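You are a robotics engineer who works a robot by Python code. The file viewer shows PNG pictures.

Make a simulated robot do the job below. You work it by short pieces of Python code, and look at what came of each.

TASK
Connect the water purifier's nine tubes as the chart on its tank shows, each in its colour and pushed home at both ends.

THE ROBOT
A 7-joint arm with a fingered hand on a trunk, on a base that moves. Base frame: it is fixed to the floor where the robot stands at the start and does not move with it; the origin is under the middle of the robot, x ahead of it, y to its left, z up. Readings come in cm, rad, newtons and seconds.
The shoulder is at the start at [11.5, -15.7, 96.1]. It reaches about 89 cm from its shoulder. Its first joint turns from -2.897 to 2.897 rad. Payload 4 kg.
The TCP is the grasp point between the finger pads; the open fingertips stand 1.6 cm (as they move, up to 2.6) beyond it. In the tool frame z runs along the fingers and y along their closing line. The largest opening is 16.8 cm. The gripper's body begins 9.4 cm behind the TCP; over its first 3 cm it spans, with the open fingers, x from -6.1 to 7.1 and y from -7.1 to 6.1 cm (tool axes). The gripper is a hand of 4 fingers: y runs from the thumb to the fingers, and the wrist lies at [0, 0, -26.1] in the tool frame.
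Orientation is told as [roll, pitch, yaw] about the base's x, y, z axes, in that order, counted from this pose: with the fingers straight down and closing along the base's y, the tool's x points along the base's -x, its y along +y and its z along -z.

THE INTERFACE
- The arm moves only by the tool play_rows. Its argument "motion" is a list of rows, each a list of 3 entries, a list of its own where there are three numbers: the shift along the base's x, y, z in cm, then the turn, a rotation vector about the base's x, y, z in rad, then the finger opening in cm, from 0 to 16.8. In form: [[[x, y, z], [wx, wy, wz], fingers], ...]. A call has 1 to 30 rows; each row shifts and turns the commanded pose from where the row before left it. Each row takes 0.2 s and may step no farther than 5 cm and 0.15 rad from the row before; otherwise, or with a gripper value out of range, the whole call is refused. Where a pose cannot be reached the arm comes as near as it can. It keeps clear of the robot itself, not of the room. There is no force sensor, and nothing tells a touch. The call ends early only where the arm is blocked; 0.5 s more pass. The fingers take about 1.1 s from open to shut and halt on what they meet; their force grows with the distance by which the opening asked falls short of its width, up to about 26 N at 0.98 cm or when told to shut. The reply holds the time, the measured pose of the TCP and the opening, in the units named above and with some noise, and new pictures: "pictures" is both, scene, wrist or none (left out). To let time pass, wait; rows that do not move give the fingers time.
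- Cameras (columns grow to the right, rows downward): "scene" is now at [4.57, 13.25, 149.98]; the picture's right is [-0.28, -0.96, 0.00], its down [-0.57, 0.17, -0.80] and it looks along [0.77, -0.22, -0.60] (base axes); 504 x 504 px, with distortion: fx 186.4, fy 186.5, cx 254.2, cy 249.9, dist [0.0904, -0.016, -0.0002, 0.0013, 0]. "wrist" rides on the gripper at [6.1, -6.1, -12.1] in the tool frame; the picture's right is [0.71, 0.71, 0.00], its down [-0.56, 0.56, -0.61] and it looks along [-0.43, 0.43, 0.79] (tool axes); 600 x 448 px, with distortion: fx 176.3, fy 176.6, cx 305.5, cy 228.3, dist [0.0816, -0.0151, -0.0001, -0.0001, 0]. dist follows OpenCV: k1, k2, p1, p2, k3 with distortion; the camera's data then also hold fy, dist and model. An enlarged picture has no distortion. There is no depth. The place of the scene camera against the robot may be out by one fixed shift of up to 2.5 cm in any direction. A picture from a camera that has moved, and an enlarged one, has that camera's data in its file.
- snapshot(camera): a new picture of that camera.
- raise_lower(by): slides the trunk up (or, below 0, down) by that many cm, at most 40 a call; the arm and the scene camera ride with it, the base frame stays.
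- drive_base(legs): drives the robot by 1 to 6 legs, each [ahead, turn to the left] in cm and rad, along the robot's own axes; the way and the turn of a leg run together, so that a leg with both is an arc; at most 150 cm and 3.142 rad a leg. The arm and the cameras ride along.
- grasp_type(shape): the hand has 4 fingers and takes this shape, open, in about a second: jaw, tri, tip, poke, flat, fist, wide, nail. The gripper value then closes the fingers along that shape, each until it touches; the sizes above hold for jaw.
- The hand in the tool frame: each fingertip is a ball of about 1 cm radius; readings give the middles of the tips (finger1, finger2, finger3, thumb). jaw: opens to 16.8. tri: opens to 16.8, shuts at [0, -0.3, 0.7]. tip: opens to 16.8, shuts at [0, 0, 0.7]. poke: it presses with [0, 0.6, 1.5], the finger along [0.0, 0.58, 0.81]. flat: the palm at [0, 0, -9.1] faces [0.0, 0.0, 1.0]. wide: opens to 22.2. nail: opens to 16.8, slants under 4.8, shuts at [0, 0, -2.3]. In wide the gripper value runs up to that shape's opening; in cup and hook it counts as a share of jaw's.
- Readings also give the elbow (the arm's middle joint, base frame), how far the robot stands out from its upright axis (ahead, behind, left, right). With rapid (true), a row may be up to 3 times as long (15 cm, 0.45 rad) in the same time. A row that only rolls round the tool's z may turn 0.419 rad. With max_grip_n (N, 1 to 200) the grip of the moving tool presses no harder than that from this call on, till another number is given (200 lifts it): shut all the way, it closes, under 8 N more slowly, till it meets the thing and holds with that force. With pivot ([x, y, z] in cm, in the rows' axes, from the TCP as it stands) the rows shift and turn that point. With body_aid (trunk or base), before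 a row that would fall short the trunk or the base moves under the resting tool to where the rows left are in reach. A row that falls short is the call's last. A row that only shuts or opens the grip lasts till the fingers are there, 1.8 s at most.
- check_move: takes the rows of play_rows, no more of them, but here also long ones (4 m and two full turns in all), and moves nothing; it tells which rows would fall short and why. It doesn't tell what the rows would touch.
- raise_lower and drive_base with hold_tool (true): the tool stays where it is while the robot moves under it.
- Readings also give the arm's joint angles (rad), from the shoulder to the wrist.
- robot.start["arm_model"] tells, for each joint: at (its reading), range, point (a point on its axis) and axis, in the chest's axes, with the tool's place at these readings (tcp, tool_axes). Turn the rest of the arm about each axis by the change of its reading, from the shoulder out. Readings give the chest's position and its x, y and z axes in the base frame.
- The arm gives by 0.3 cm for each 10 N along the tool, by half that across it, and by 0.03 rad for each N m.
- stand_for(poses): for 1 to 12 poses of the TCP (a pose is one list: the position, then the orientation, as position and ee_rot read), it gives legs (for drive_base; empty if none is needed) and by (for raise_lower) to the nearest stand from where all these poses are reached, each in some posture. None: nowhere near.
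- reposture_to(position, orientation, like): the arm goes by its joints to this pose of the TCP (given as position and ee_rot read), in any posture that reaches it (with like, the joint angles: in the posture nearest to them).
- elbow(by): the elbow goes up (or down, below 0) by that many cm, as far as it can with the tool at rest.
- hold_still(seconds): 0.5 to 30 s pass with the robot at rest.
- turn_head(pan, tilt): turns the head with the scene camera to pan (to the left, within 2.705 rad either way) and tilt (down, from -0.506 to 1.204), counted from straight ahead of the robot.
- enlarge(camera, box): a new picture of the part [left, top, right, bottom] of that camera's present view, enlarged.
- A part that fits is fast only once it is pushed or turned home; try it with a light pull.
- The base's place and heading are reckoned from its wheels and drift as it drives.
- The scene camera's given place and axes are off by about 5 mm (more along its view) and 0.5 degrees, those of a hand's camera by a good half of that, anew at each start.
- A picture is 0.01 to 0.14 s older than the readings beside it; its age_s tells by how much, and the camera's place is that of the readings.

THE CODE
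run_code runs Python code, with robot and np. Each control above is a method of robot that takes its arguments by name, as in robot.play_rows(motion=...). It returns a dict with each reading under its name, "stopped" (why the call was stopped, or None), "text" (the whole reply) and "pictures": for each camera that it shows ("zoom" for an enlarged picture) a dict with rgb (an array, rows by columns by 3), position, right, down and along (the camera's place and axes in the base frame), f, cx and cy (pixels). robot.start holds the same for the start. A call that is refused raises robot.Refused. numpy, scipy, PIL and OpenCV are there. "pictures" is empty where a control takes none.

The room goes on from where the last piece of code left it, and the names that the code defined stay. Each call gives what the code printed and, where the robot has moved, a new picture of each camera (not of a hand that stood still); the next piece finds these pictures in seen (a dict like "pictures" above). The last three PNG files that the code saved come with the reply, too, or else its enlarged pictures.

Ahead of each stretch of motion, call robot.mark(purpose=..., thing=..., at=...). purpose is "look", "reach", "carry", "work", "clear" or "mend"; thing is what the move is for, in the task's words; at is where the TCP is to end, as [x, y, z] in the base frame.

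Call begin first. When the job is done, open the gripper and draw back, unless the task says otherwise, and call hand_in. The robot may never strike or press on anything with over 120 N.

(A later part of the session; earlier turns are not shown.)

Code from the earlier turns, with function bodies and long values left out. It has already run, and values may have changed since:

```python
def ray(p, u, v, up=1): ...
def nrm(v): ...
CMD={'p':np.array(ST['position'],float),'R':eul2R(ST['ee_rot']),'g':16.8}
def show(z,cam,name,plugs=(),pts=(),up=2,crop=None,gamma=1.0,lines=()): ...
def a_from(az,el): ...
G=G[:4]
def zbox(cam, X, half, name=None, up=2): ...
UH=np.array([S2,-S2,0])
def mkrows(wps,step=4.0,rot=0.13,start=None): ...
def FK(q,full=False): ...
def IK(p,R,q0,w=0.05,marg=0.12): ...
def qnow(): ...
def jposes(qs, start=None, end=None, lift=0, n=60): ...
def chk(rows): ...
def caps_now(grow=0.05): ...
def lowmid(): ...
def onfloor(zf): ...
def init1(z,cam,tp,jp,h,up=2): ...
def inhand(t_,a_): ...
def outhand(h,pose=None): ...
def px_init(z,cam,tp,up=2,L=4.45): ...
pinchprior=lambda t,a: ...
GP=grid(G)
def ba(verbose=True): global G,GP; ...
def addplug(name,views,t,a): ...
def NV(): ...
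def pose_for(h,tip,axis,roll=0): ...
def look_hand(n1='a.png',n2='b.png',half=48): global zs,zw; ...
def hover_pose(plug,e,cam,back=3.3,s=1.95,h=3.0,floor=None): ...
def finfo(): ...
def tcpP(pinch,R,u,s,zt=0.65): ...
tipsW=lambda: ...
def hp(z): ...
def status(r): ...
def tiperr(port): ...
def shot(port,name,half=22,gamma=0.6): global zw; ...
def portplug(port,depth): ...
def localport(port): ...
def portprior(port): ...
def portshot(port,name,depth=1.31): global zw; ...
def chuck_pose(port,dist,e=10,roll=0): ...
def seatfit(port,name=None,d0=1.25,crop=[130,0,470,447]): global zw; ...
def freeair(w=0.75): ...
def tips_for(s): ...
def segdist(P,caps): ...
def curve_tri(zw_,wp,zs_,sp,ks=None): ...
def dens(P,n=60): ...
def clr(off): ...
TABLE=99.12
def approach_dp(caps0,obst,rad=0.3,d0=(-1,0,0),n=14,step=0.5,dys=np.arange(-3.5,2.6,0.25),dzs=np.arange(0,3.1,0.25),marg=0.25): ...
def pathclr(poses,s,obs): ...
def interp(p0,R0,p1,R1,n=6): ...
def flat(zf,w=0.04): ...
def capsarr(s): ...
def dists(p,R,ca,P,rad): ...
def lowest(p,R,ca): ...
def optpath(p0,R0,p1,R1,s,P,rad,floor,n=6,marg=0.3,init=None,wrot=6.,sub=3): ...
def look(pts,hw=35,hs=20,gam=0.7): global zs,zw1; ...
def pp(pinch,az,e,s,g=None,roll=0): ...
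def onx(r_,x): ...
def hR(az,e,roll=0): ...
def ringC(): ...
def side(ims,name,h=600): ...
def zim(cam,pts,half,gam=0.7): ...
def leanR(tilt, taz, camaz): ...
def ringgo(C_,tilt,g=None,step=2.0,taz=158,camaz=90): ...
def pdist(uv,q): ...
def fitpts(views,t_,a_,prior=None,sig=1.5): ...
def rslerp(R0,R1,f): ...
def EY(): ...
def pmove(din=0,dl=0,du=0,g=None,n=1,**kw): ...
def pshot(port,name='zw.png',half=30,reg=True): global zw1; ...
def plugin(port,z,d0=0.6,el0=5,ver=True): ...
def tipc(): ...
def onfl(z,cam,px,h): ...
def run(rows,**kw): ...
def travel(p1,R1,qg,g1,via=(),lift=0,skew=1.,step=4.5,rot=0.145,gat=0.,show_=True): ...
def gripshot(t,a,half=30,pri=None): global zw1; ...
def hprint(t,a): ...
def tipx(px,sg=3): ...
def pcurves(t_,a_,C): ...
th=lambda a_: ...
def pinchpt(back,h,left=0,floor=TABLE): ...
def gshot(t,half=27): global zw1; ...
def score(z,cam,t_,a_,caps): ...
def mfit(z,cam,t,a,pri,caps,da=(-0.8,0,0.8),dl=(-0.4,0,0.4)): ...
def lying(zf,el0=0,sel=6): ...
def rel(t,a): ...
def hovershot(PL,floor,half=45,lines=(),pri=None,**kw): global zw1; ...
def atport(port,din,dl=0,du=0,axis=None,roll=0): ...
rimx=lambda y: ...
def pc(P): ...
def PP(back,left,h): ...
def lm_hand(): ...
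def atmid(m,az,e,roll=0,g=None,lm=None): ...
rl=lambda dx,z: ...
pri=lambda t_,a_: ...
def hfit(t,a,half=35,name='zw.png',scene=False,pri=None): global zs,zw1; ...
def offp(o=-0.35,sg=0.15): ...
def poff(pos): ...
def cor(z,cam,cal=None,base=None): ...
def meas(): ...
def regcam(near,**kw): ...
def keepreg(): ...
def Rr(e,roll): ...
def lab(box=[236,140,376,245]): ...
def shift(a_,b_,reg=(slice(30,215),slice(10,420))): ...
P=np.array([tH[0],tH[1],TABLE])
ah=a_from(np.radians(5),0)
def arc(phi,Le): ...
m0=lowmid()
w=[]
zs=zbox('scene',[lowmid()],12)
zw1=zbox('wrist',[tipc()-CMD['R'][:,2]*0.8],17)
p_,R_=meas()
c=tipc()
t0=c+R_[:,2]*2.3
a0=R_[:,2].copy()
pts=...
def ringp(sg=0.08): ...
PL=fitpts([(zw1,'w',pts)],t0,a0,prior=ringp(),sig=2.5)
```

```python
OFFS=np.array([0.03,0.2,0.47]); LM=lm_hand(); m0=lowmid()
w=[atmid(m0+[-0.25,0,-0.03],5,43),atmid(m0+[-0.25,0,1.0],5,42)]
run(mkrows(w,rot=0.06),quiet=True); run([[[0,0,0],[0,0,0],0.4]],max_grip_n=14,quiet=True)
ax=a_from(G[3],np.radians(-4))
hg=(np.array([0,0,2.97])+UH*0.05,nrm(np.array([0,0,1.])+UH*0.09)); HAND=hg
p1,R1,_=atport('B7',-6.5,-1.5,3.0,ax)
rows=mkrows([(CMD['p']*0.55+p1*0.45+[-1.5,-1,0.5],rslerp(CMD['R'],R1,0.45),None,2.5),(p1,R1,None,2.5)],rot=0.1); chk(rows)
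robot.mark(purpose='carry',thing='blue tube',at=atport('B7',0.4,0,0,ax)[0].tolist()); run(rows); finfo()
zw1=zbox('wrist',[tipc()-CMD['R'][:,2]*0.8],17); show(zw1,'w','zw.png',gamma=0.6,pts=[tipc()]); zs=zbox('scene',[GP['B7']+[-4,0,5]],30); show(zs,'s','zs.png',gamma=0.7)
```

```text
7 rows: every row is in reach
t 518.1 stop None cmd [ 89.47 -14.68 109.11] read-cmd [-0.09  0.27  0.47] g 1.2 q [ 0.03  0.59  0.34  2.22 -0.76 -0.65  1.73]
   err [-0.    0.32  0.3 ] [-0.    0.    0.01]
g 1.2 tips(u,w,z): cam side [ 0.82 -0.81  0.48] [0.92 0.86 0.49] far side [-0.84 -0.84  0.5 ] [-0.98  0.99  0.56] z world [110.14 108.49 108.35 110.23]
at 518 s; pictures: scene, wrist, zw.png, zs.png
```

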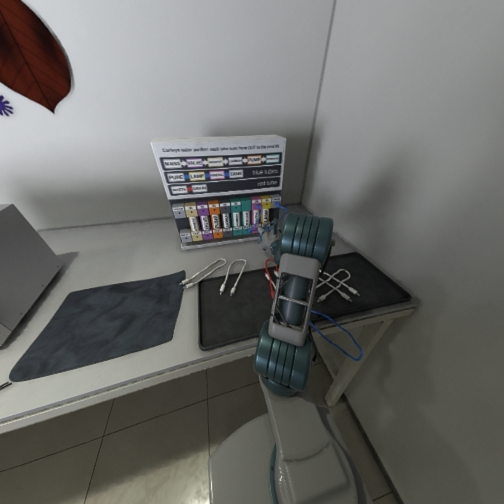

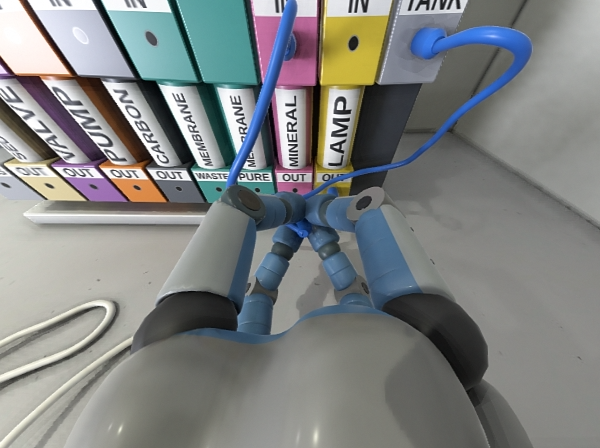

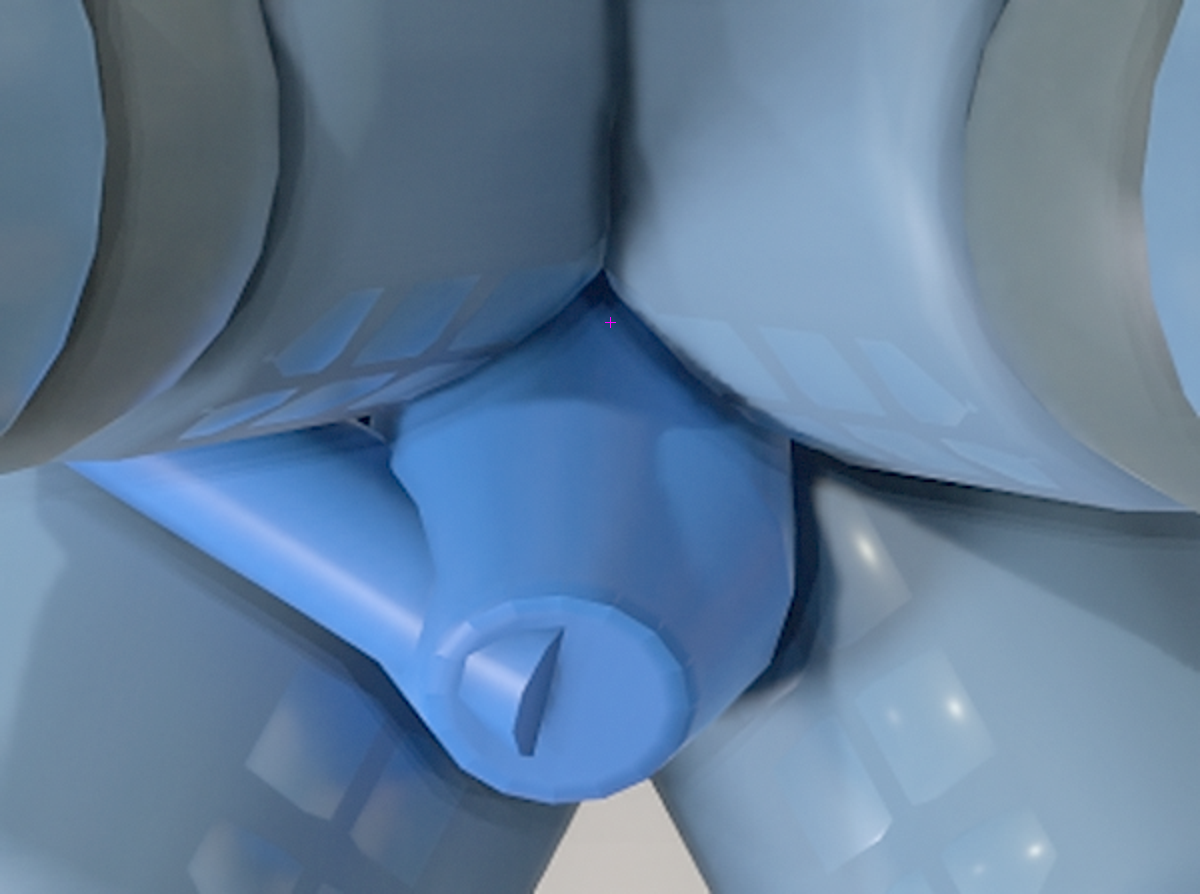

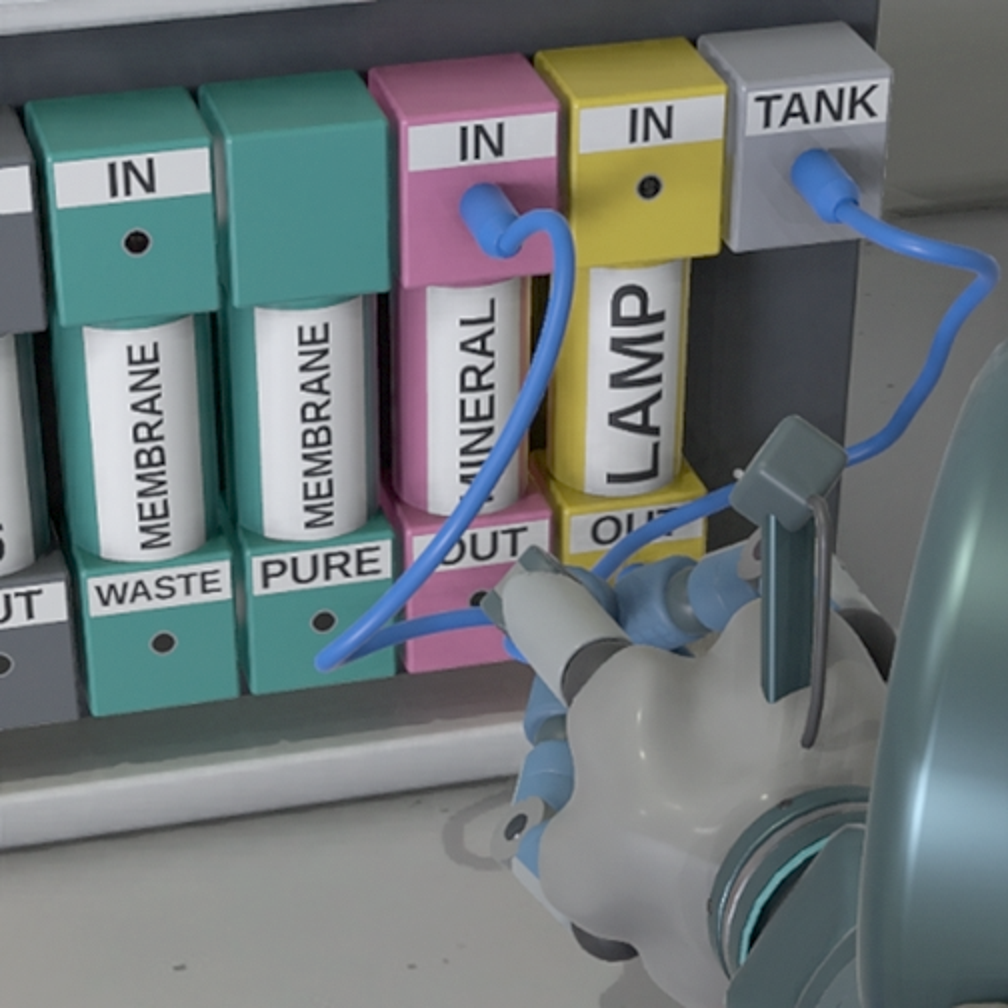

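```python
p_,R_=meas(); c=tipc(); t0=c+R_[:,2]*2.4; a0=R_[:,2].copy()
pts=[('end',(555,596)),('end',(620,606)),('end',(672,650)),('end',(470,622)),('endf',(555,803)),('endf',(490,790)),('endf',(630,787)),('rear',(580,400)),('rear',(510,403)),('rear',(680,425)),('side',(793,460)),('side',(794,570)),('cone',(772,668)),('cone',(700,738))]
PL=fitpts([(zw1,'w',pts)],t0,a0,prior=ringp(),sig=2.5); HAND=hprint(*PL); print('ring back',(PL[0]-c)@PL[1])
show(zw1,'w','a.png',[PL],gamma=0.6,pts=[c])
zw2=robot.enlarge(camera='wrist',box=[220,90,420,239])['pictures']['zoom']; show(zw2,'w','zw.png',[PL],gamma=0.6)
```

```text
fit [ 92.31 -14.42 108.79] [-4.4 -8. ] res [ 0.1 -1.1  1.4  1.7  1.2 -0.1  2.5  0.2 -0.  -0.1  1.5  0.  -2.5 -0.6  0.3  2.3  0.9] sd [0.04 0.03 0.07] [0.41 0.58]
back 2.39 left -0.06 up -0.70 tip uwz [-0.16  0.02  2.91] theta 1.2 lat -2.6
ring back 2.3954060122494316
at 518 s; pictures: a.png, zw.png
```

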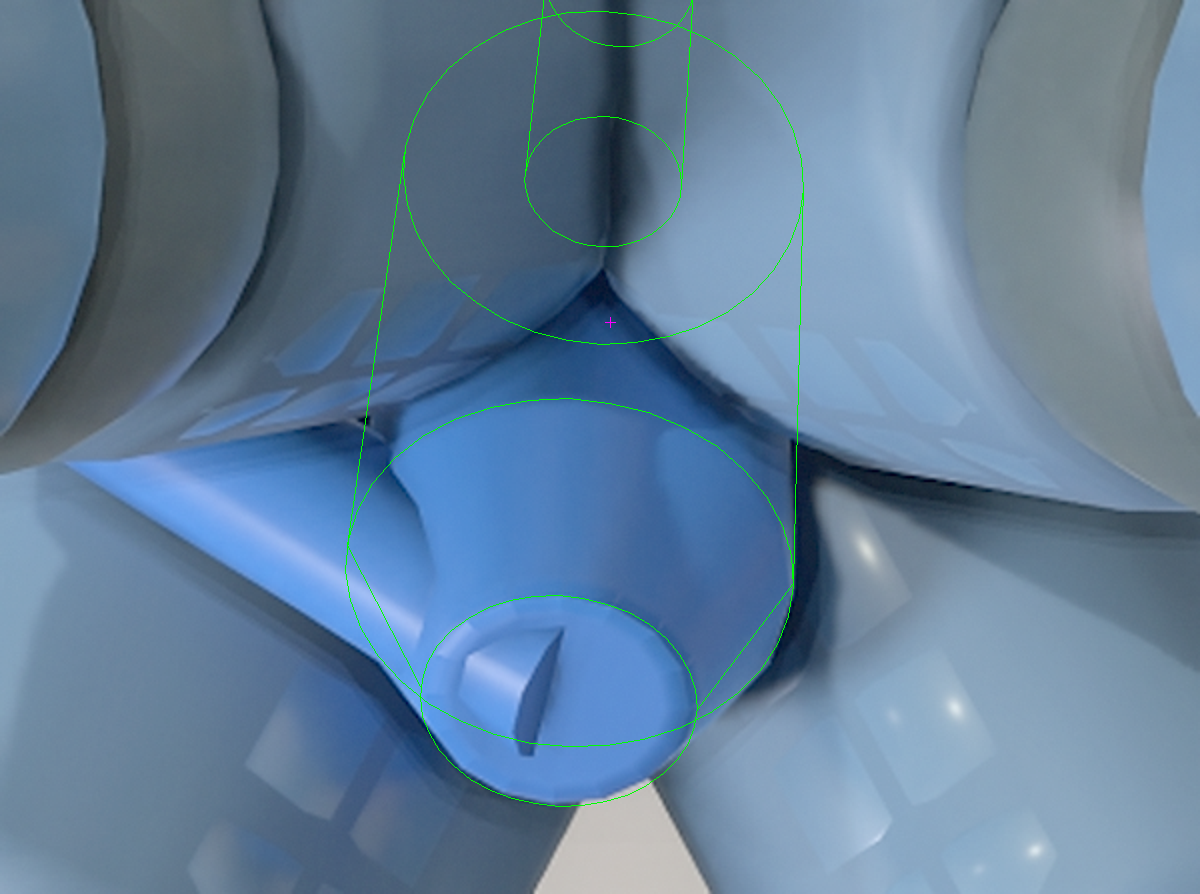

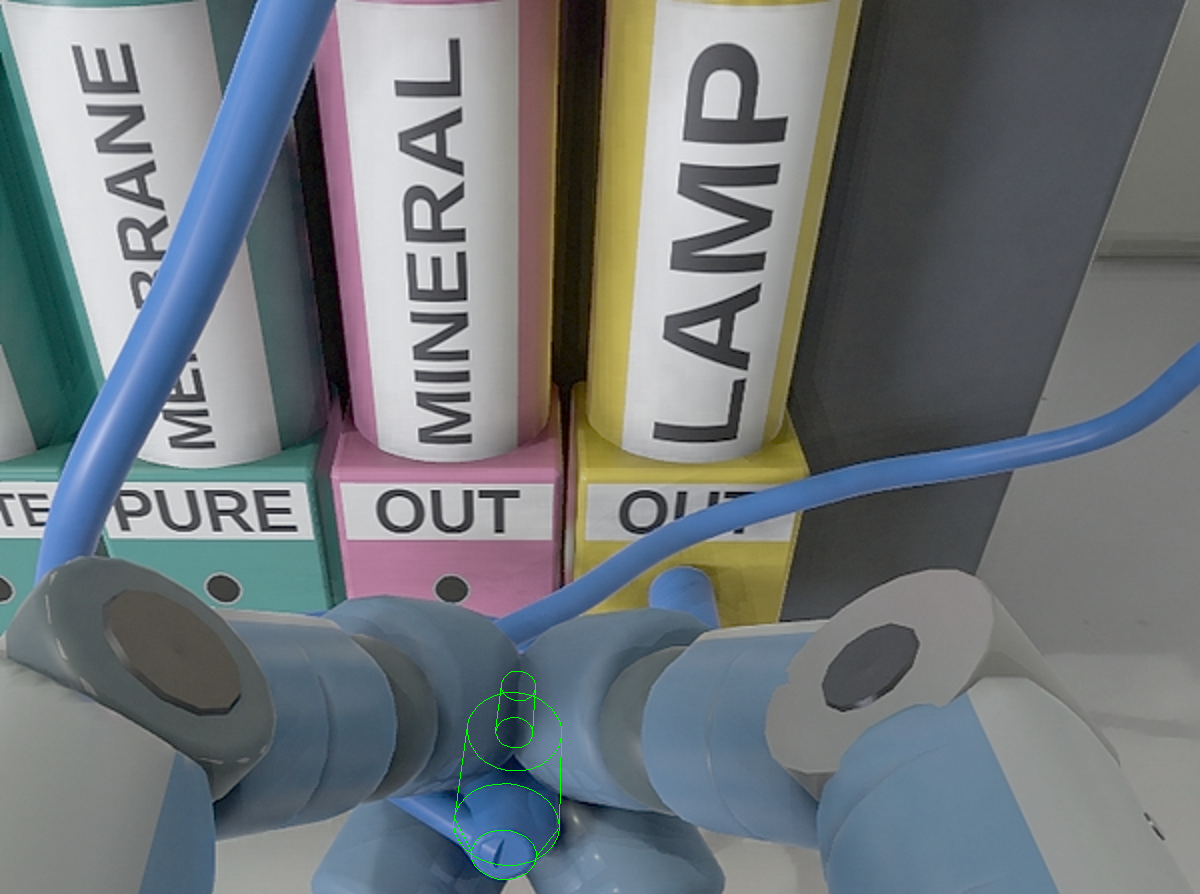

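```python
curve_tri(zw2,[(512,630),(560,606),(630,562),(700,527),(800,493),(900,473),(1000,457),(1100,432)],zs,[(596,575),(620,548),(650,527),(690,508),(735,494),(800,472),(860,452),(895,425),(930,370)])
print(PL[0]-GP['B7'])
```

```text
(512, 630) [(91, [75.51, -13.89, 122.49]), (104, [73.82, -13.87, 123.68]), (114, [72.6, -13.84, 124.59]), (126, [71.28, -13.78, 125.67])]
(560, 606) [(93, [74.66, -13.64, 123.0]), (104, [73.03, -13.52, 124.1]), (109, [72.33, -13.47, 124.6]), (122, [70.64, -13.32, 125.88])]
(630, 562) [(5, [97.09, -16.75, 107.88]), (89, [74.18, -13.21, 123.15]), (94, [73.2, -13.07, 123.78]), (100, [72.07, -12.9, 124.51]), (105, [71.17, -12.77, 125.1]), (110, [70.31, -12.63, 125.67])]
(700, 527) [(17, [100.78, -18.85, 106.34])]
(800, 493) [(40, [105.76, -22.6, 104.26])]
(900, 473) [(68, [100.31, -22.92, 107.89])]
(1000, 457) [(0, [55.08, -1.56, 132.96]), (95, [103.92, -26.88, 106.26]), (107, [121.16, -35.86, 96.76]), (119, [147.2, -49.32, 82.61])]
(1100, 432) [(2, [63.86, -4.72, 127.75]), (101, [92.82, -22.39, 112.68]), (106, [95.31, -23.92, 111.37]), (111, [97.97, -25.53, 110.0])]
[-6.68 -1.1   2.63]
at 518 s; pictures: none, as the robot has not moved
```

```python
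OFFS=np.array([0,0.28,0.33]); RO=22; ax=a_from(G[3],np.radians(-7))
w=[atport('B7',-3.8,-0.5,2.7,ax,RO*0.7)+(1.5,),atport('B7',-1.0,0,2.4,ax,RO)+(1.0,)]
rows=mkrows(w,rot=0.1); chk(rows); run(rows); finfo(); regcam('B7'); print(tiperr('B7'))
zw1=zbox('wrist',[GP['B7']-NV()*2],75); show(zw1,'w','zw.png',[outhand(HAND)],gamma=0.6,pts=[GP['B7']]); zs=zbox('scene',[GP['B7']+[-3,0,3]],24); show(zs,'s','zs.png',[outhand(HAND)],gamma=0.7)
```

```text
6 rows: every row is in reach
t 519.9 stop None cmd [ 95.12 -13.68 108.72] read-cmd [-0.22  0.27  0.41] g 1.2 q [-0.02  0.56  0.52  1.97 -0.73 -0.64  2.18]
   err [-0.04  0.22  0.38] [-0. -0.  0.]
g 1.2 tips(u,w,z): cam side [ 0.82 -0.81  0.48] [0.92 0.86 0.49] far side [-0.84 -0.84  0.5 ] [-0.98  0.99  0.56] z world [109.49 107.95 108.5  110.21]
reg ['B2', 'B1', 'B0'] [0.11 0.   0.09] sd [0.05 0.09 0.05] rms 0.55
[-0.93 -0.04  2.55]
at 520 s; pictures: scene, wrist, zw.png, zs.png
```

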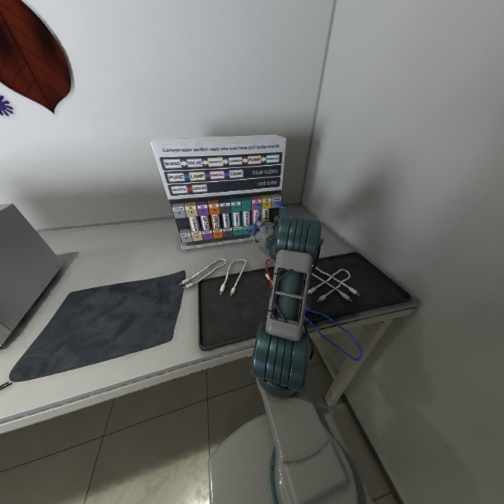

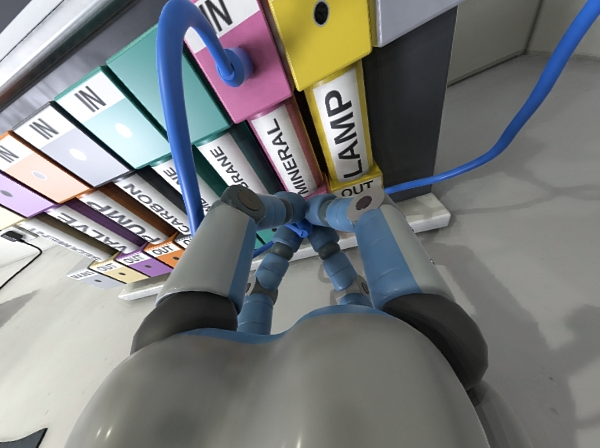

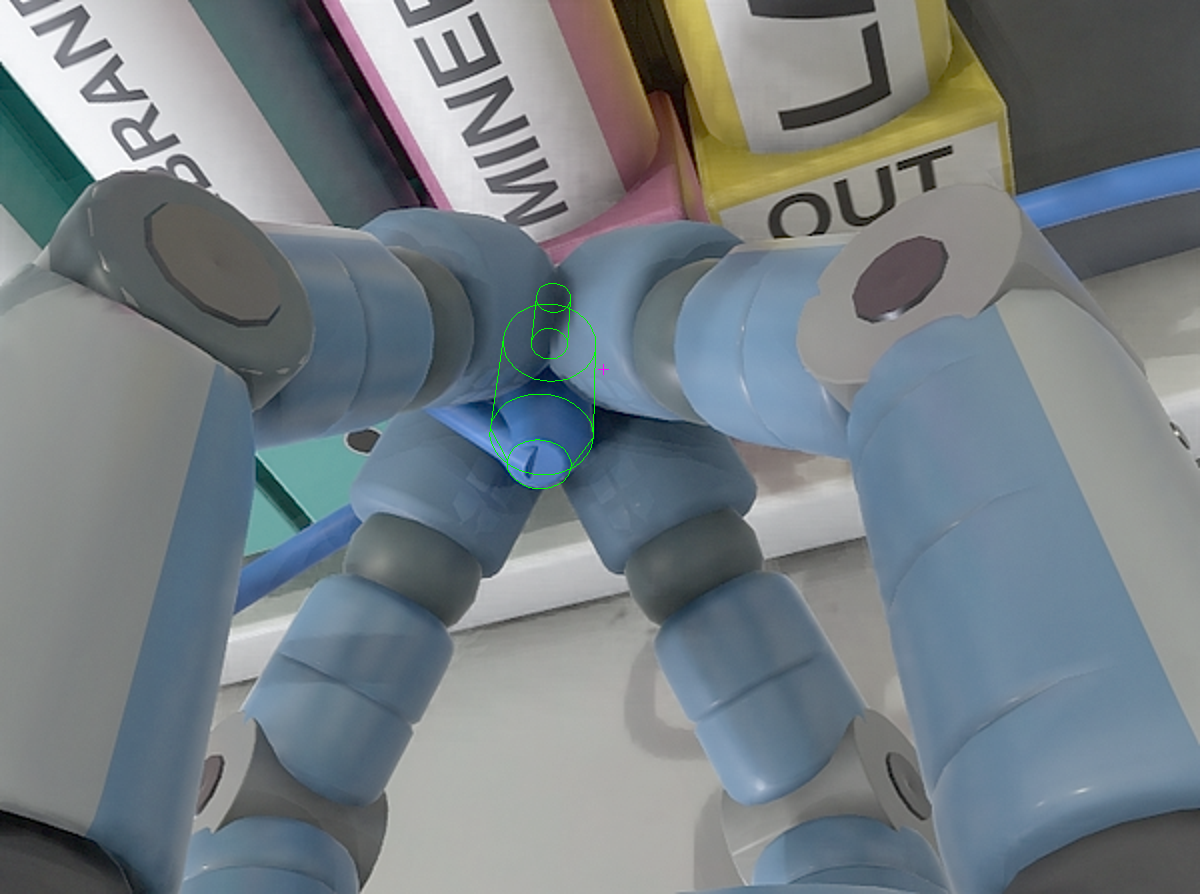

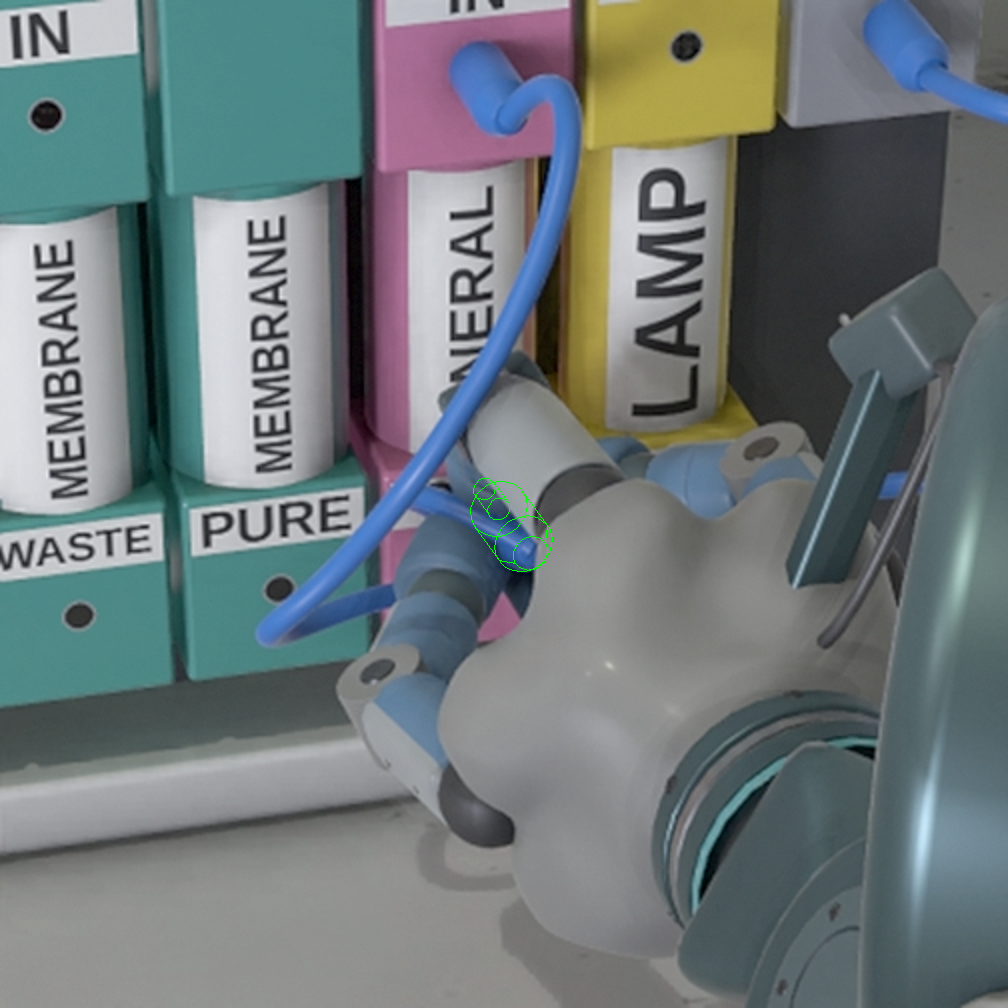

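```python
zs=zbox('scene',[GP['B7']+[-2,1,2]],8); show(zs,'s','zs.png',gamma=0.55,pts=[GP['B7'],outhand(HAND)[0]])
zw1=robot.enlarge(camera='wrist',box=[330,130,480,242])['pictures']['zoom']; show(zw1,'w','zw.png',gamma=0.6)
r_=ray(cor(zw1,'w'),470,490,2); print([onx(r_,x).round(1) for x in (97,98,99,100)] if True else '')
```

```text
[array([ 97. , -20.3, 108.2]), array([ 98. , -20.6, 107.4]), array([ 99. , -20.8, 106.6]), array([100. , -21.1, 105.8])]
at 520 s; pictures: zs.png, zw.png
```

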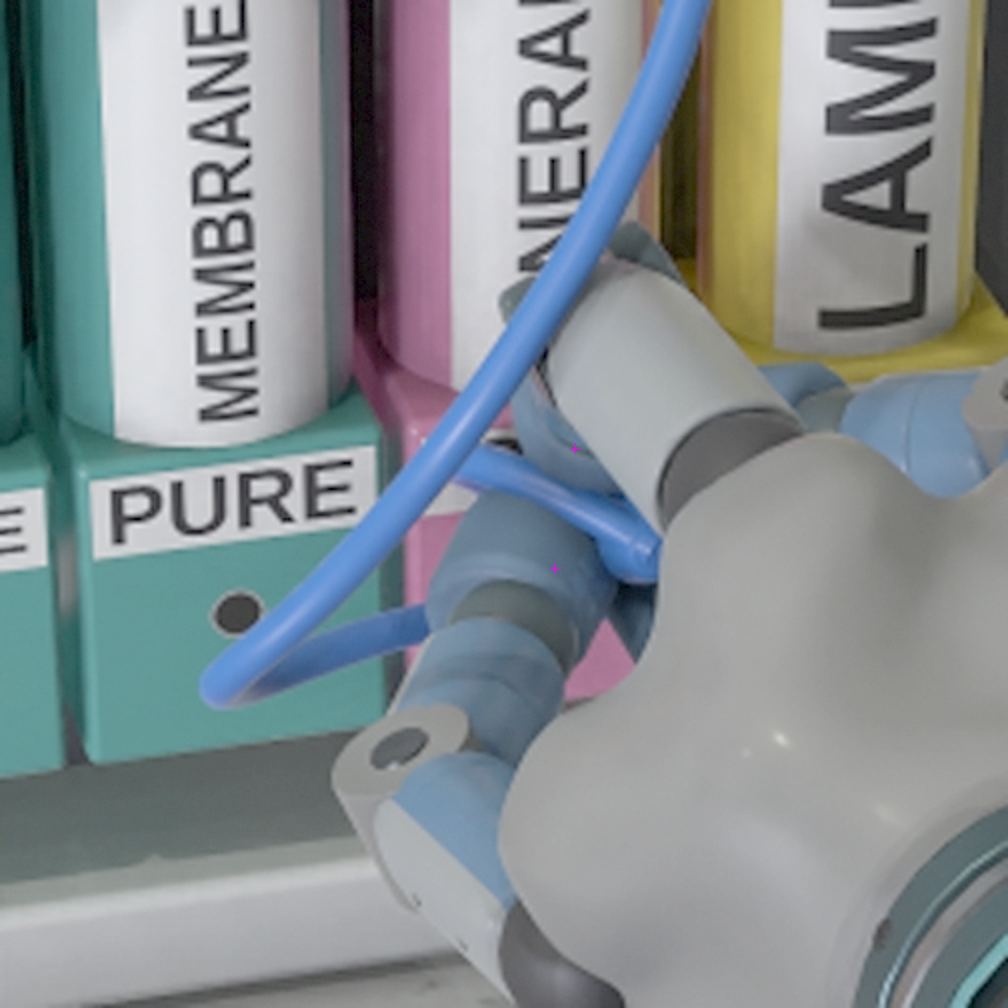

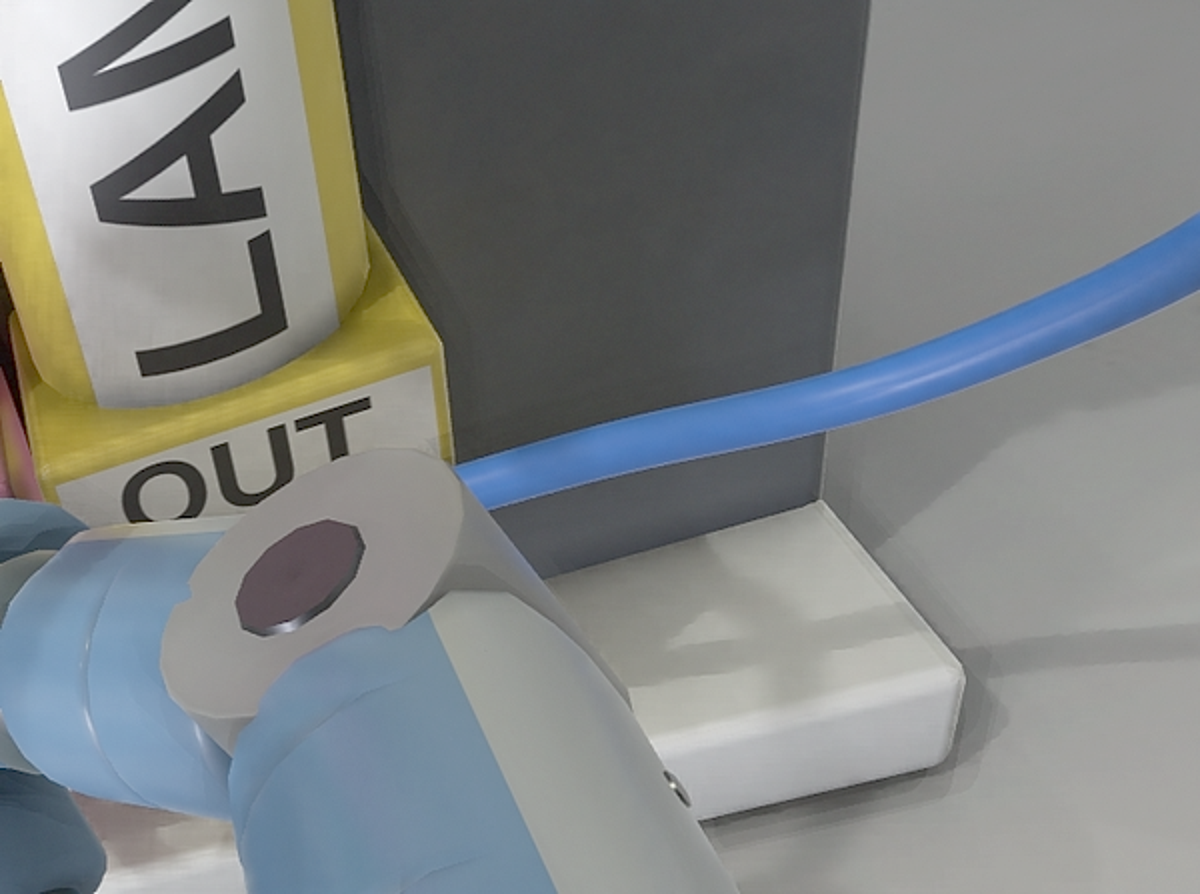

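```python
OFFS=np.array([0.07,0.22,0.47]); RO=60
w=[atport('B7',-1.4,0,2.2,ax,35),atport('B7',-1.4,0,1.9,ax,RO),atport('B7',-0.8,0,1.9,ax,RO)]
rows=mkrows(w,rot=0.12); rr=chk(rows); print(IK(*atport('B7',1.3,0,0,ax,RO)[:2],qnow()),lowest(*atport('B7',1.3,0,0,ax,RO)[:2],capsarr(1.0)))
if 'every row' in rr['text']:
    run(rows); finfo(); regcam('B7'); print(tiperr('B7'))
    zw1=zbox('wrist',[GP['B7']-NV()*2],75); show(zw1,'w','zw.png',[outhand(HAND)],gamma=0.6,pts=[GP['B7']]); zs=zbox('scene',[GP['B7']+[-3,0,3]],18); show(zs,'s','zs.png',[outhand(HAND)],gamma=0.7)
```

```text
7 rows: every row is in reach
(array([-0.15,  0.72,  0.72,  1.81, -0.77, -0.68,  2.8 ]), 0.0) 99.75331839312905
t 521.8 stop None cmd [ 95.23 -13.67 107.92] read-cmd [-0.21  0.3   0.43] g 1.19 q [-0.05  0.62  0.58  1.97 -0.79 -0.7   2.77]
   err [-0.21  0.3   0.6 ] [-0.   -0.01  0.  ]
g 1.19 tips(u,w,z): cam side [ 0.82 -0.74  0.38] [0.92 0.86 0.49] far side [-0.84 -0.84  0.5 ] [-0.98  0.99  0.56] z world [108.26 107.33 108.84 109.68]
reg ['T8'] [-0.02  0.02  0.05] sd [0.1  0.03 0.04] rms 0.27
[-1.1   0.1   2.11]
at 522 s; pictures: scene, wrist, zw.png, zs.png
```

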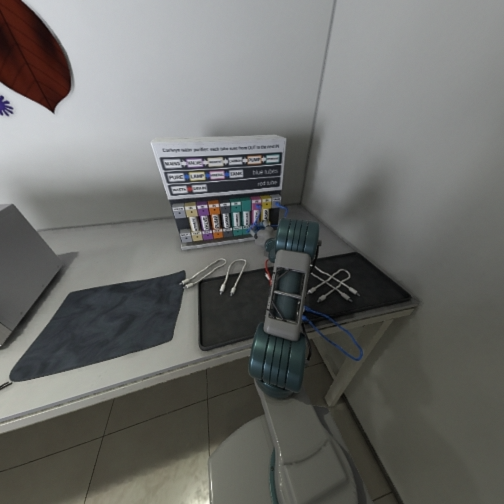

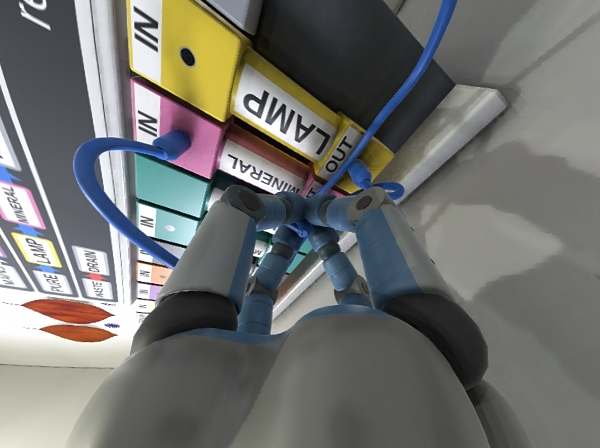

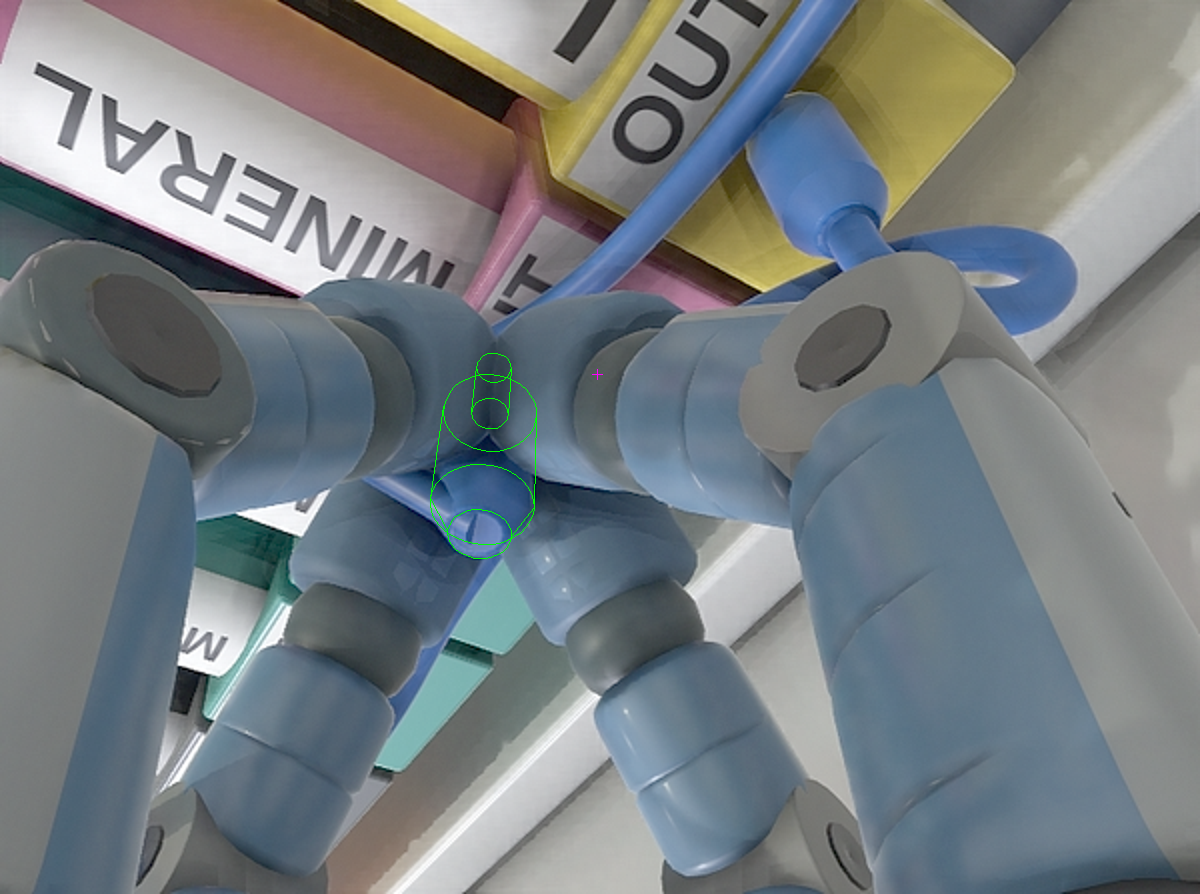

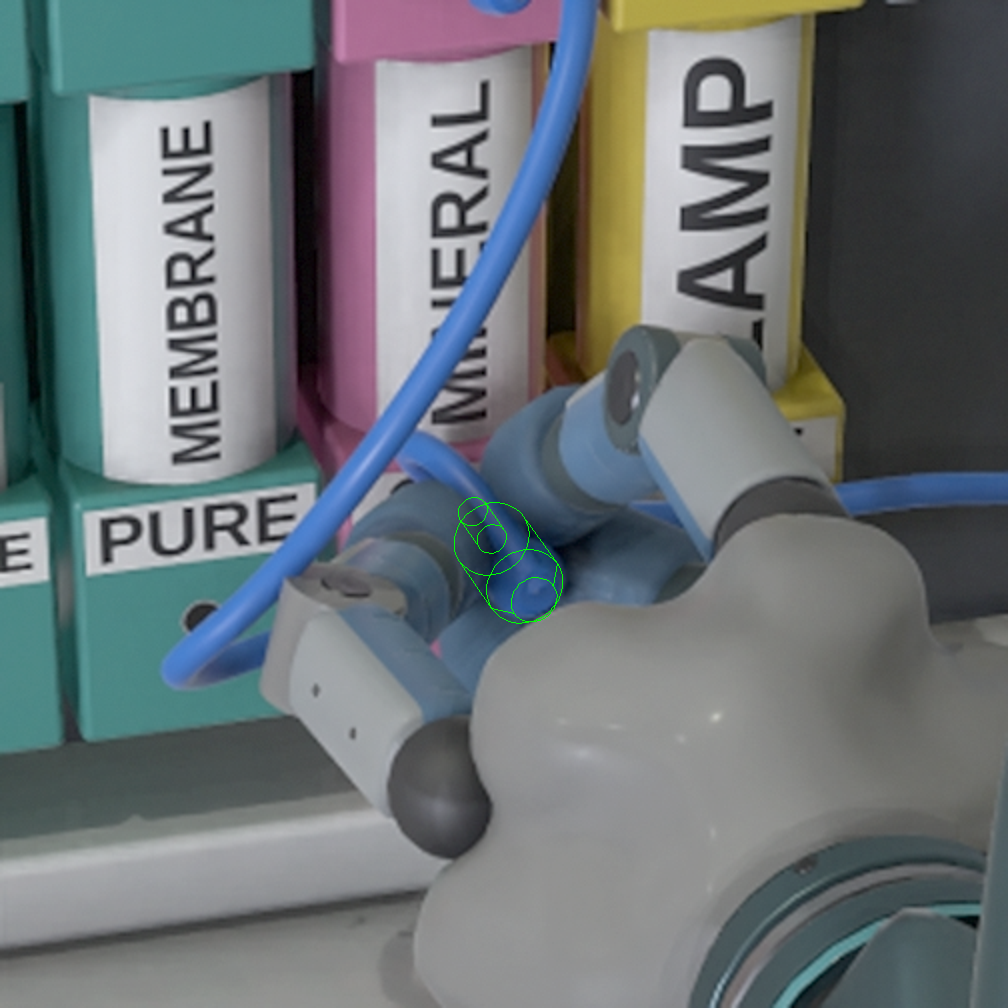

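```python
pmove(0.1,-0.1,-2.3,n=4); finfo(); regcam('B7'); print(tiperr('B7'))
zw1=zbox('wrist',[GP['B7']-NV()*1],48); show(zw1,'w','zw.png',[outhand(HAND)],gamma=0.6,pts=[GP['B7']]); zs=zbox('scene',[GP['B7']+[-2,0,1]],13); show(zs,'s','zs.png',[outhand(HAND)],gamma=0.7,pts=[GP['B7']])
```

```text
t 523.0 stop None cmd [ 95.32 -13.77 105.62] read-cmd [0.09 0.01 0.3 ] g 1.21 q [-0.04  0.6   0.67  1.95 -0.83 -0.75  2.71]
   err [-0.09 -0.07  0.55] [-0.   -0.01  0.01]
g 1.21 tips(u,w,z): cam side [ 0.82 -0.74  0.38] [0.92 0.86 0.49] far side [-0.84 -0.84  0.5 ] [-0.98  0.99  0.56] z world [105.91 104.98 106.49 107.33]
reg ['T8', 'T5', 'T3'] [ 0.18  0.13 -0.  ] sd [0.05 0.04 0.04] rms 1.09
[-0.67 -0.24 -0.29]
at 523 s; pictures: scene, wrist, zw.png, zs.png
```

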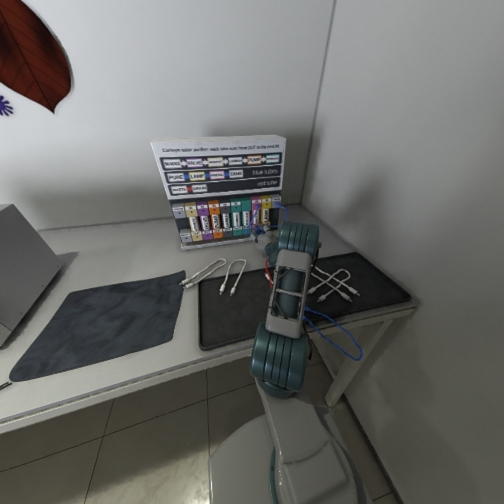

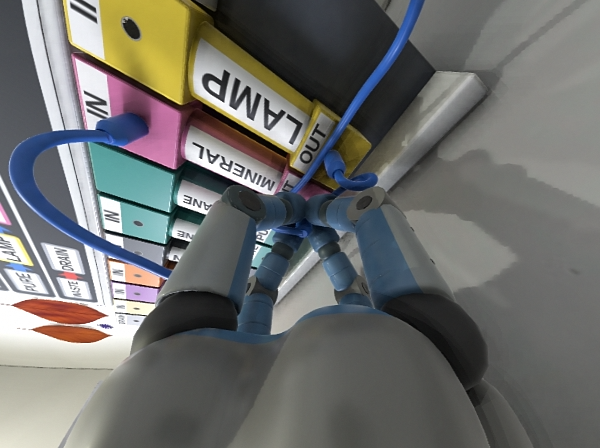

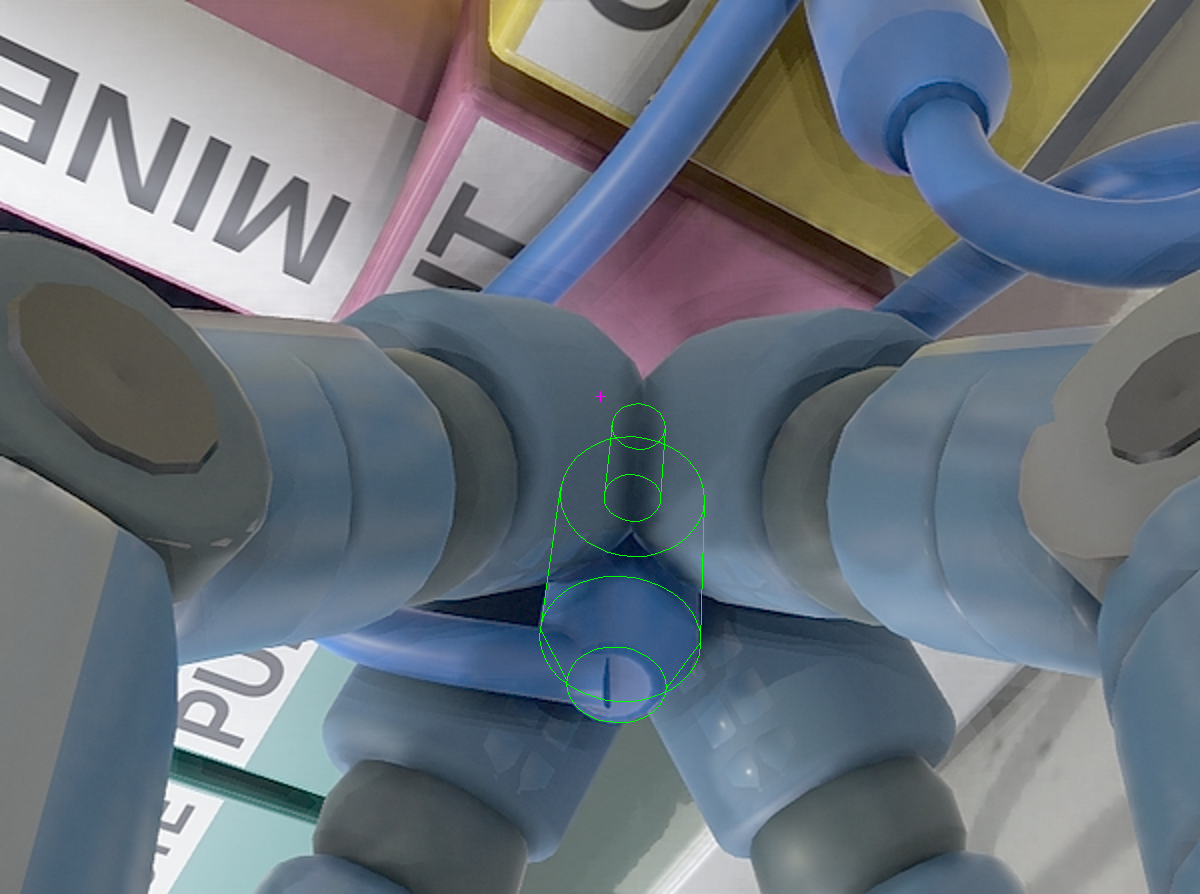

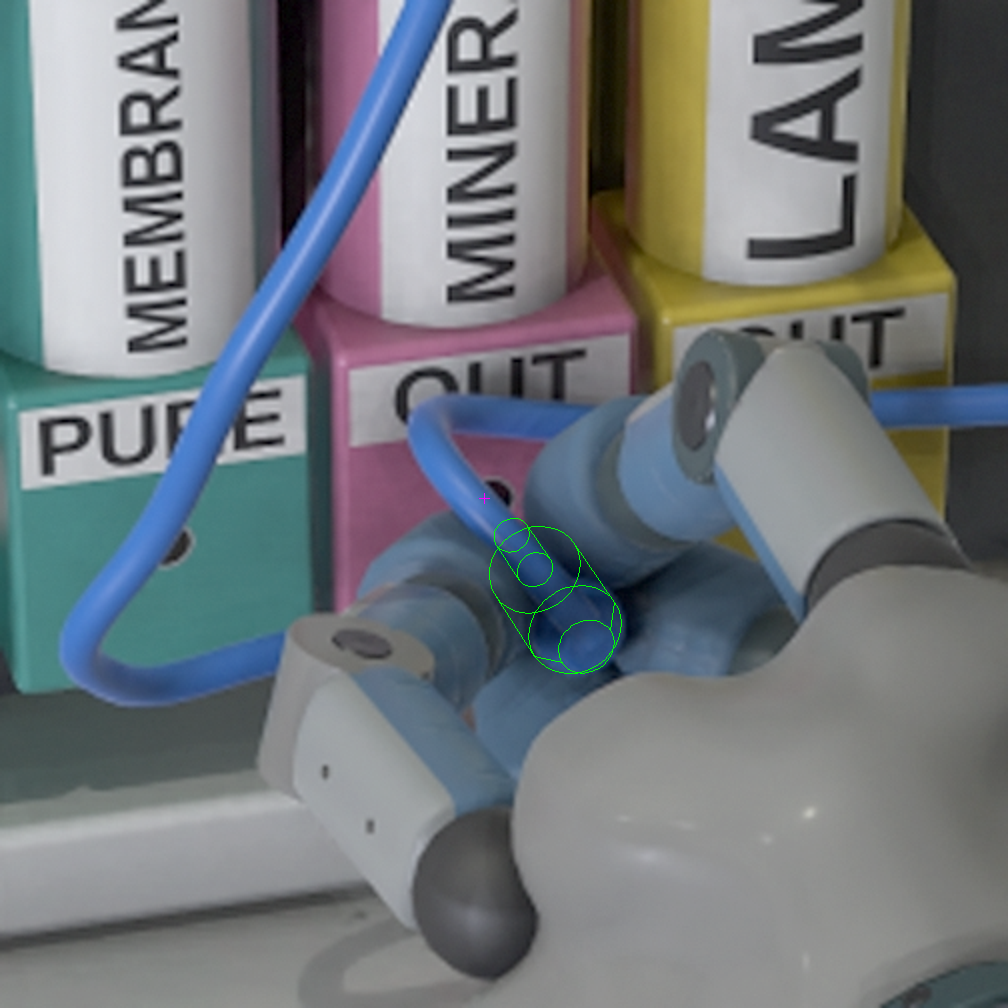

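```python
pmove(0.4,0.24,0.3,n=2); regcam('B7'); e_=tiperr('B7'); print(e_)
POFFl=poff(robot.snapshot(camera='wrist')['pictures']['wrist']['position']).copy()
zw1=zbox('wrist',[GP['B7']-NV()*1],70); 
def blk(port):
    X=GP[port]; return [[X+EY()*a_+[0,0,b_] for a_,b_ in c] for c in ([(-2.35,-2.3),(-2.35,2.3),(2.35,2.3),(2.35,-2.3),(-2.35,-2.3)],[(-2.15,0.95),(-2.15,2.15),(2.15,2.15),(2.15,0.95),(-2.15,0.95)])]
show(zw1,'w','zw.png',[outhand(HAND),(GP['B8']+NV()*1.4,NV())],gamma=0.6,pts=[GP['B7']],lines=blk('B7')+blk('B8')); zs=zbox('scene',[GP['B7']+[-2,0,1]],9); show(zs,'s','zs.png',[outhand(HAND)],gamma=0.6,pts=[GP['B7'],GP['B6']],lines=blk('B7'))
```

```text
t 523.8 stop None cmd [ 95.73 -13.55 105.92] read-cmd [-0.09  0.14  0.51] g 1.21 q [-0.04  0.6   0.66  1.94 -0.81 -0.74  2.74]
   err [-0.05  0.12  0.45] [-0.   -0.01  0.01]
reg ['T8', 'T5', 'T3'] [0.04 0.05 0.13] sd [0.05 0.03 0.03] rms 0.73
[-0.38  0.1   0.03]
at 524 s; pictures: scene, wrist, zw.png, zs.png
```

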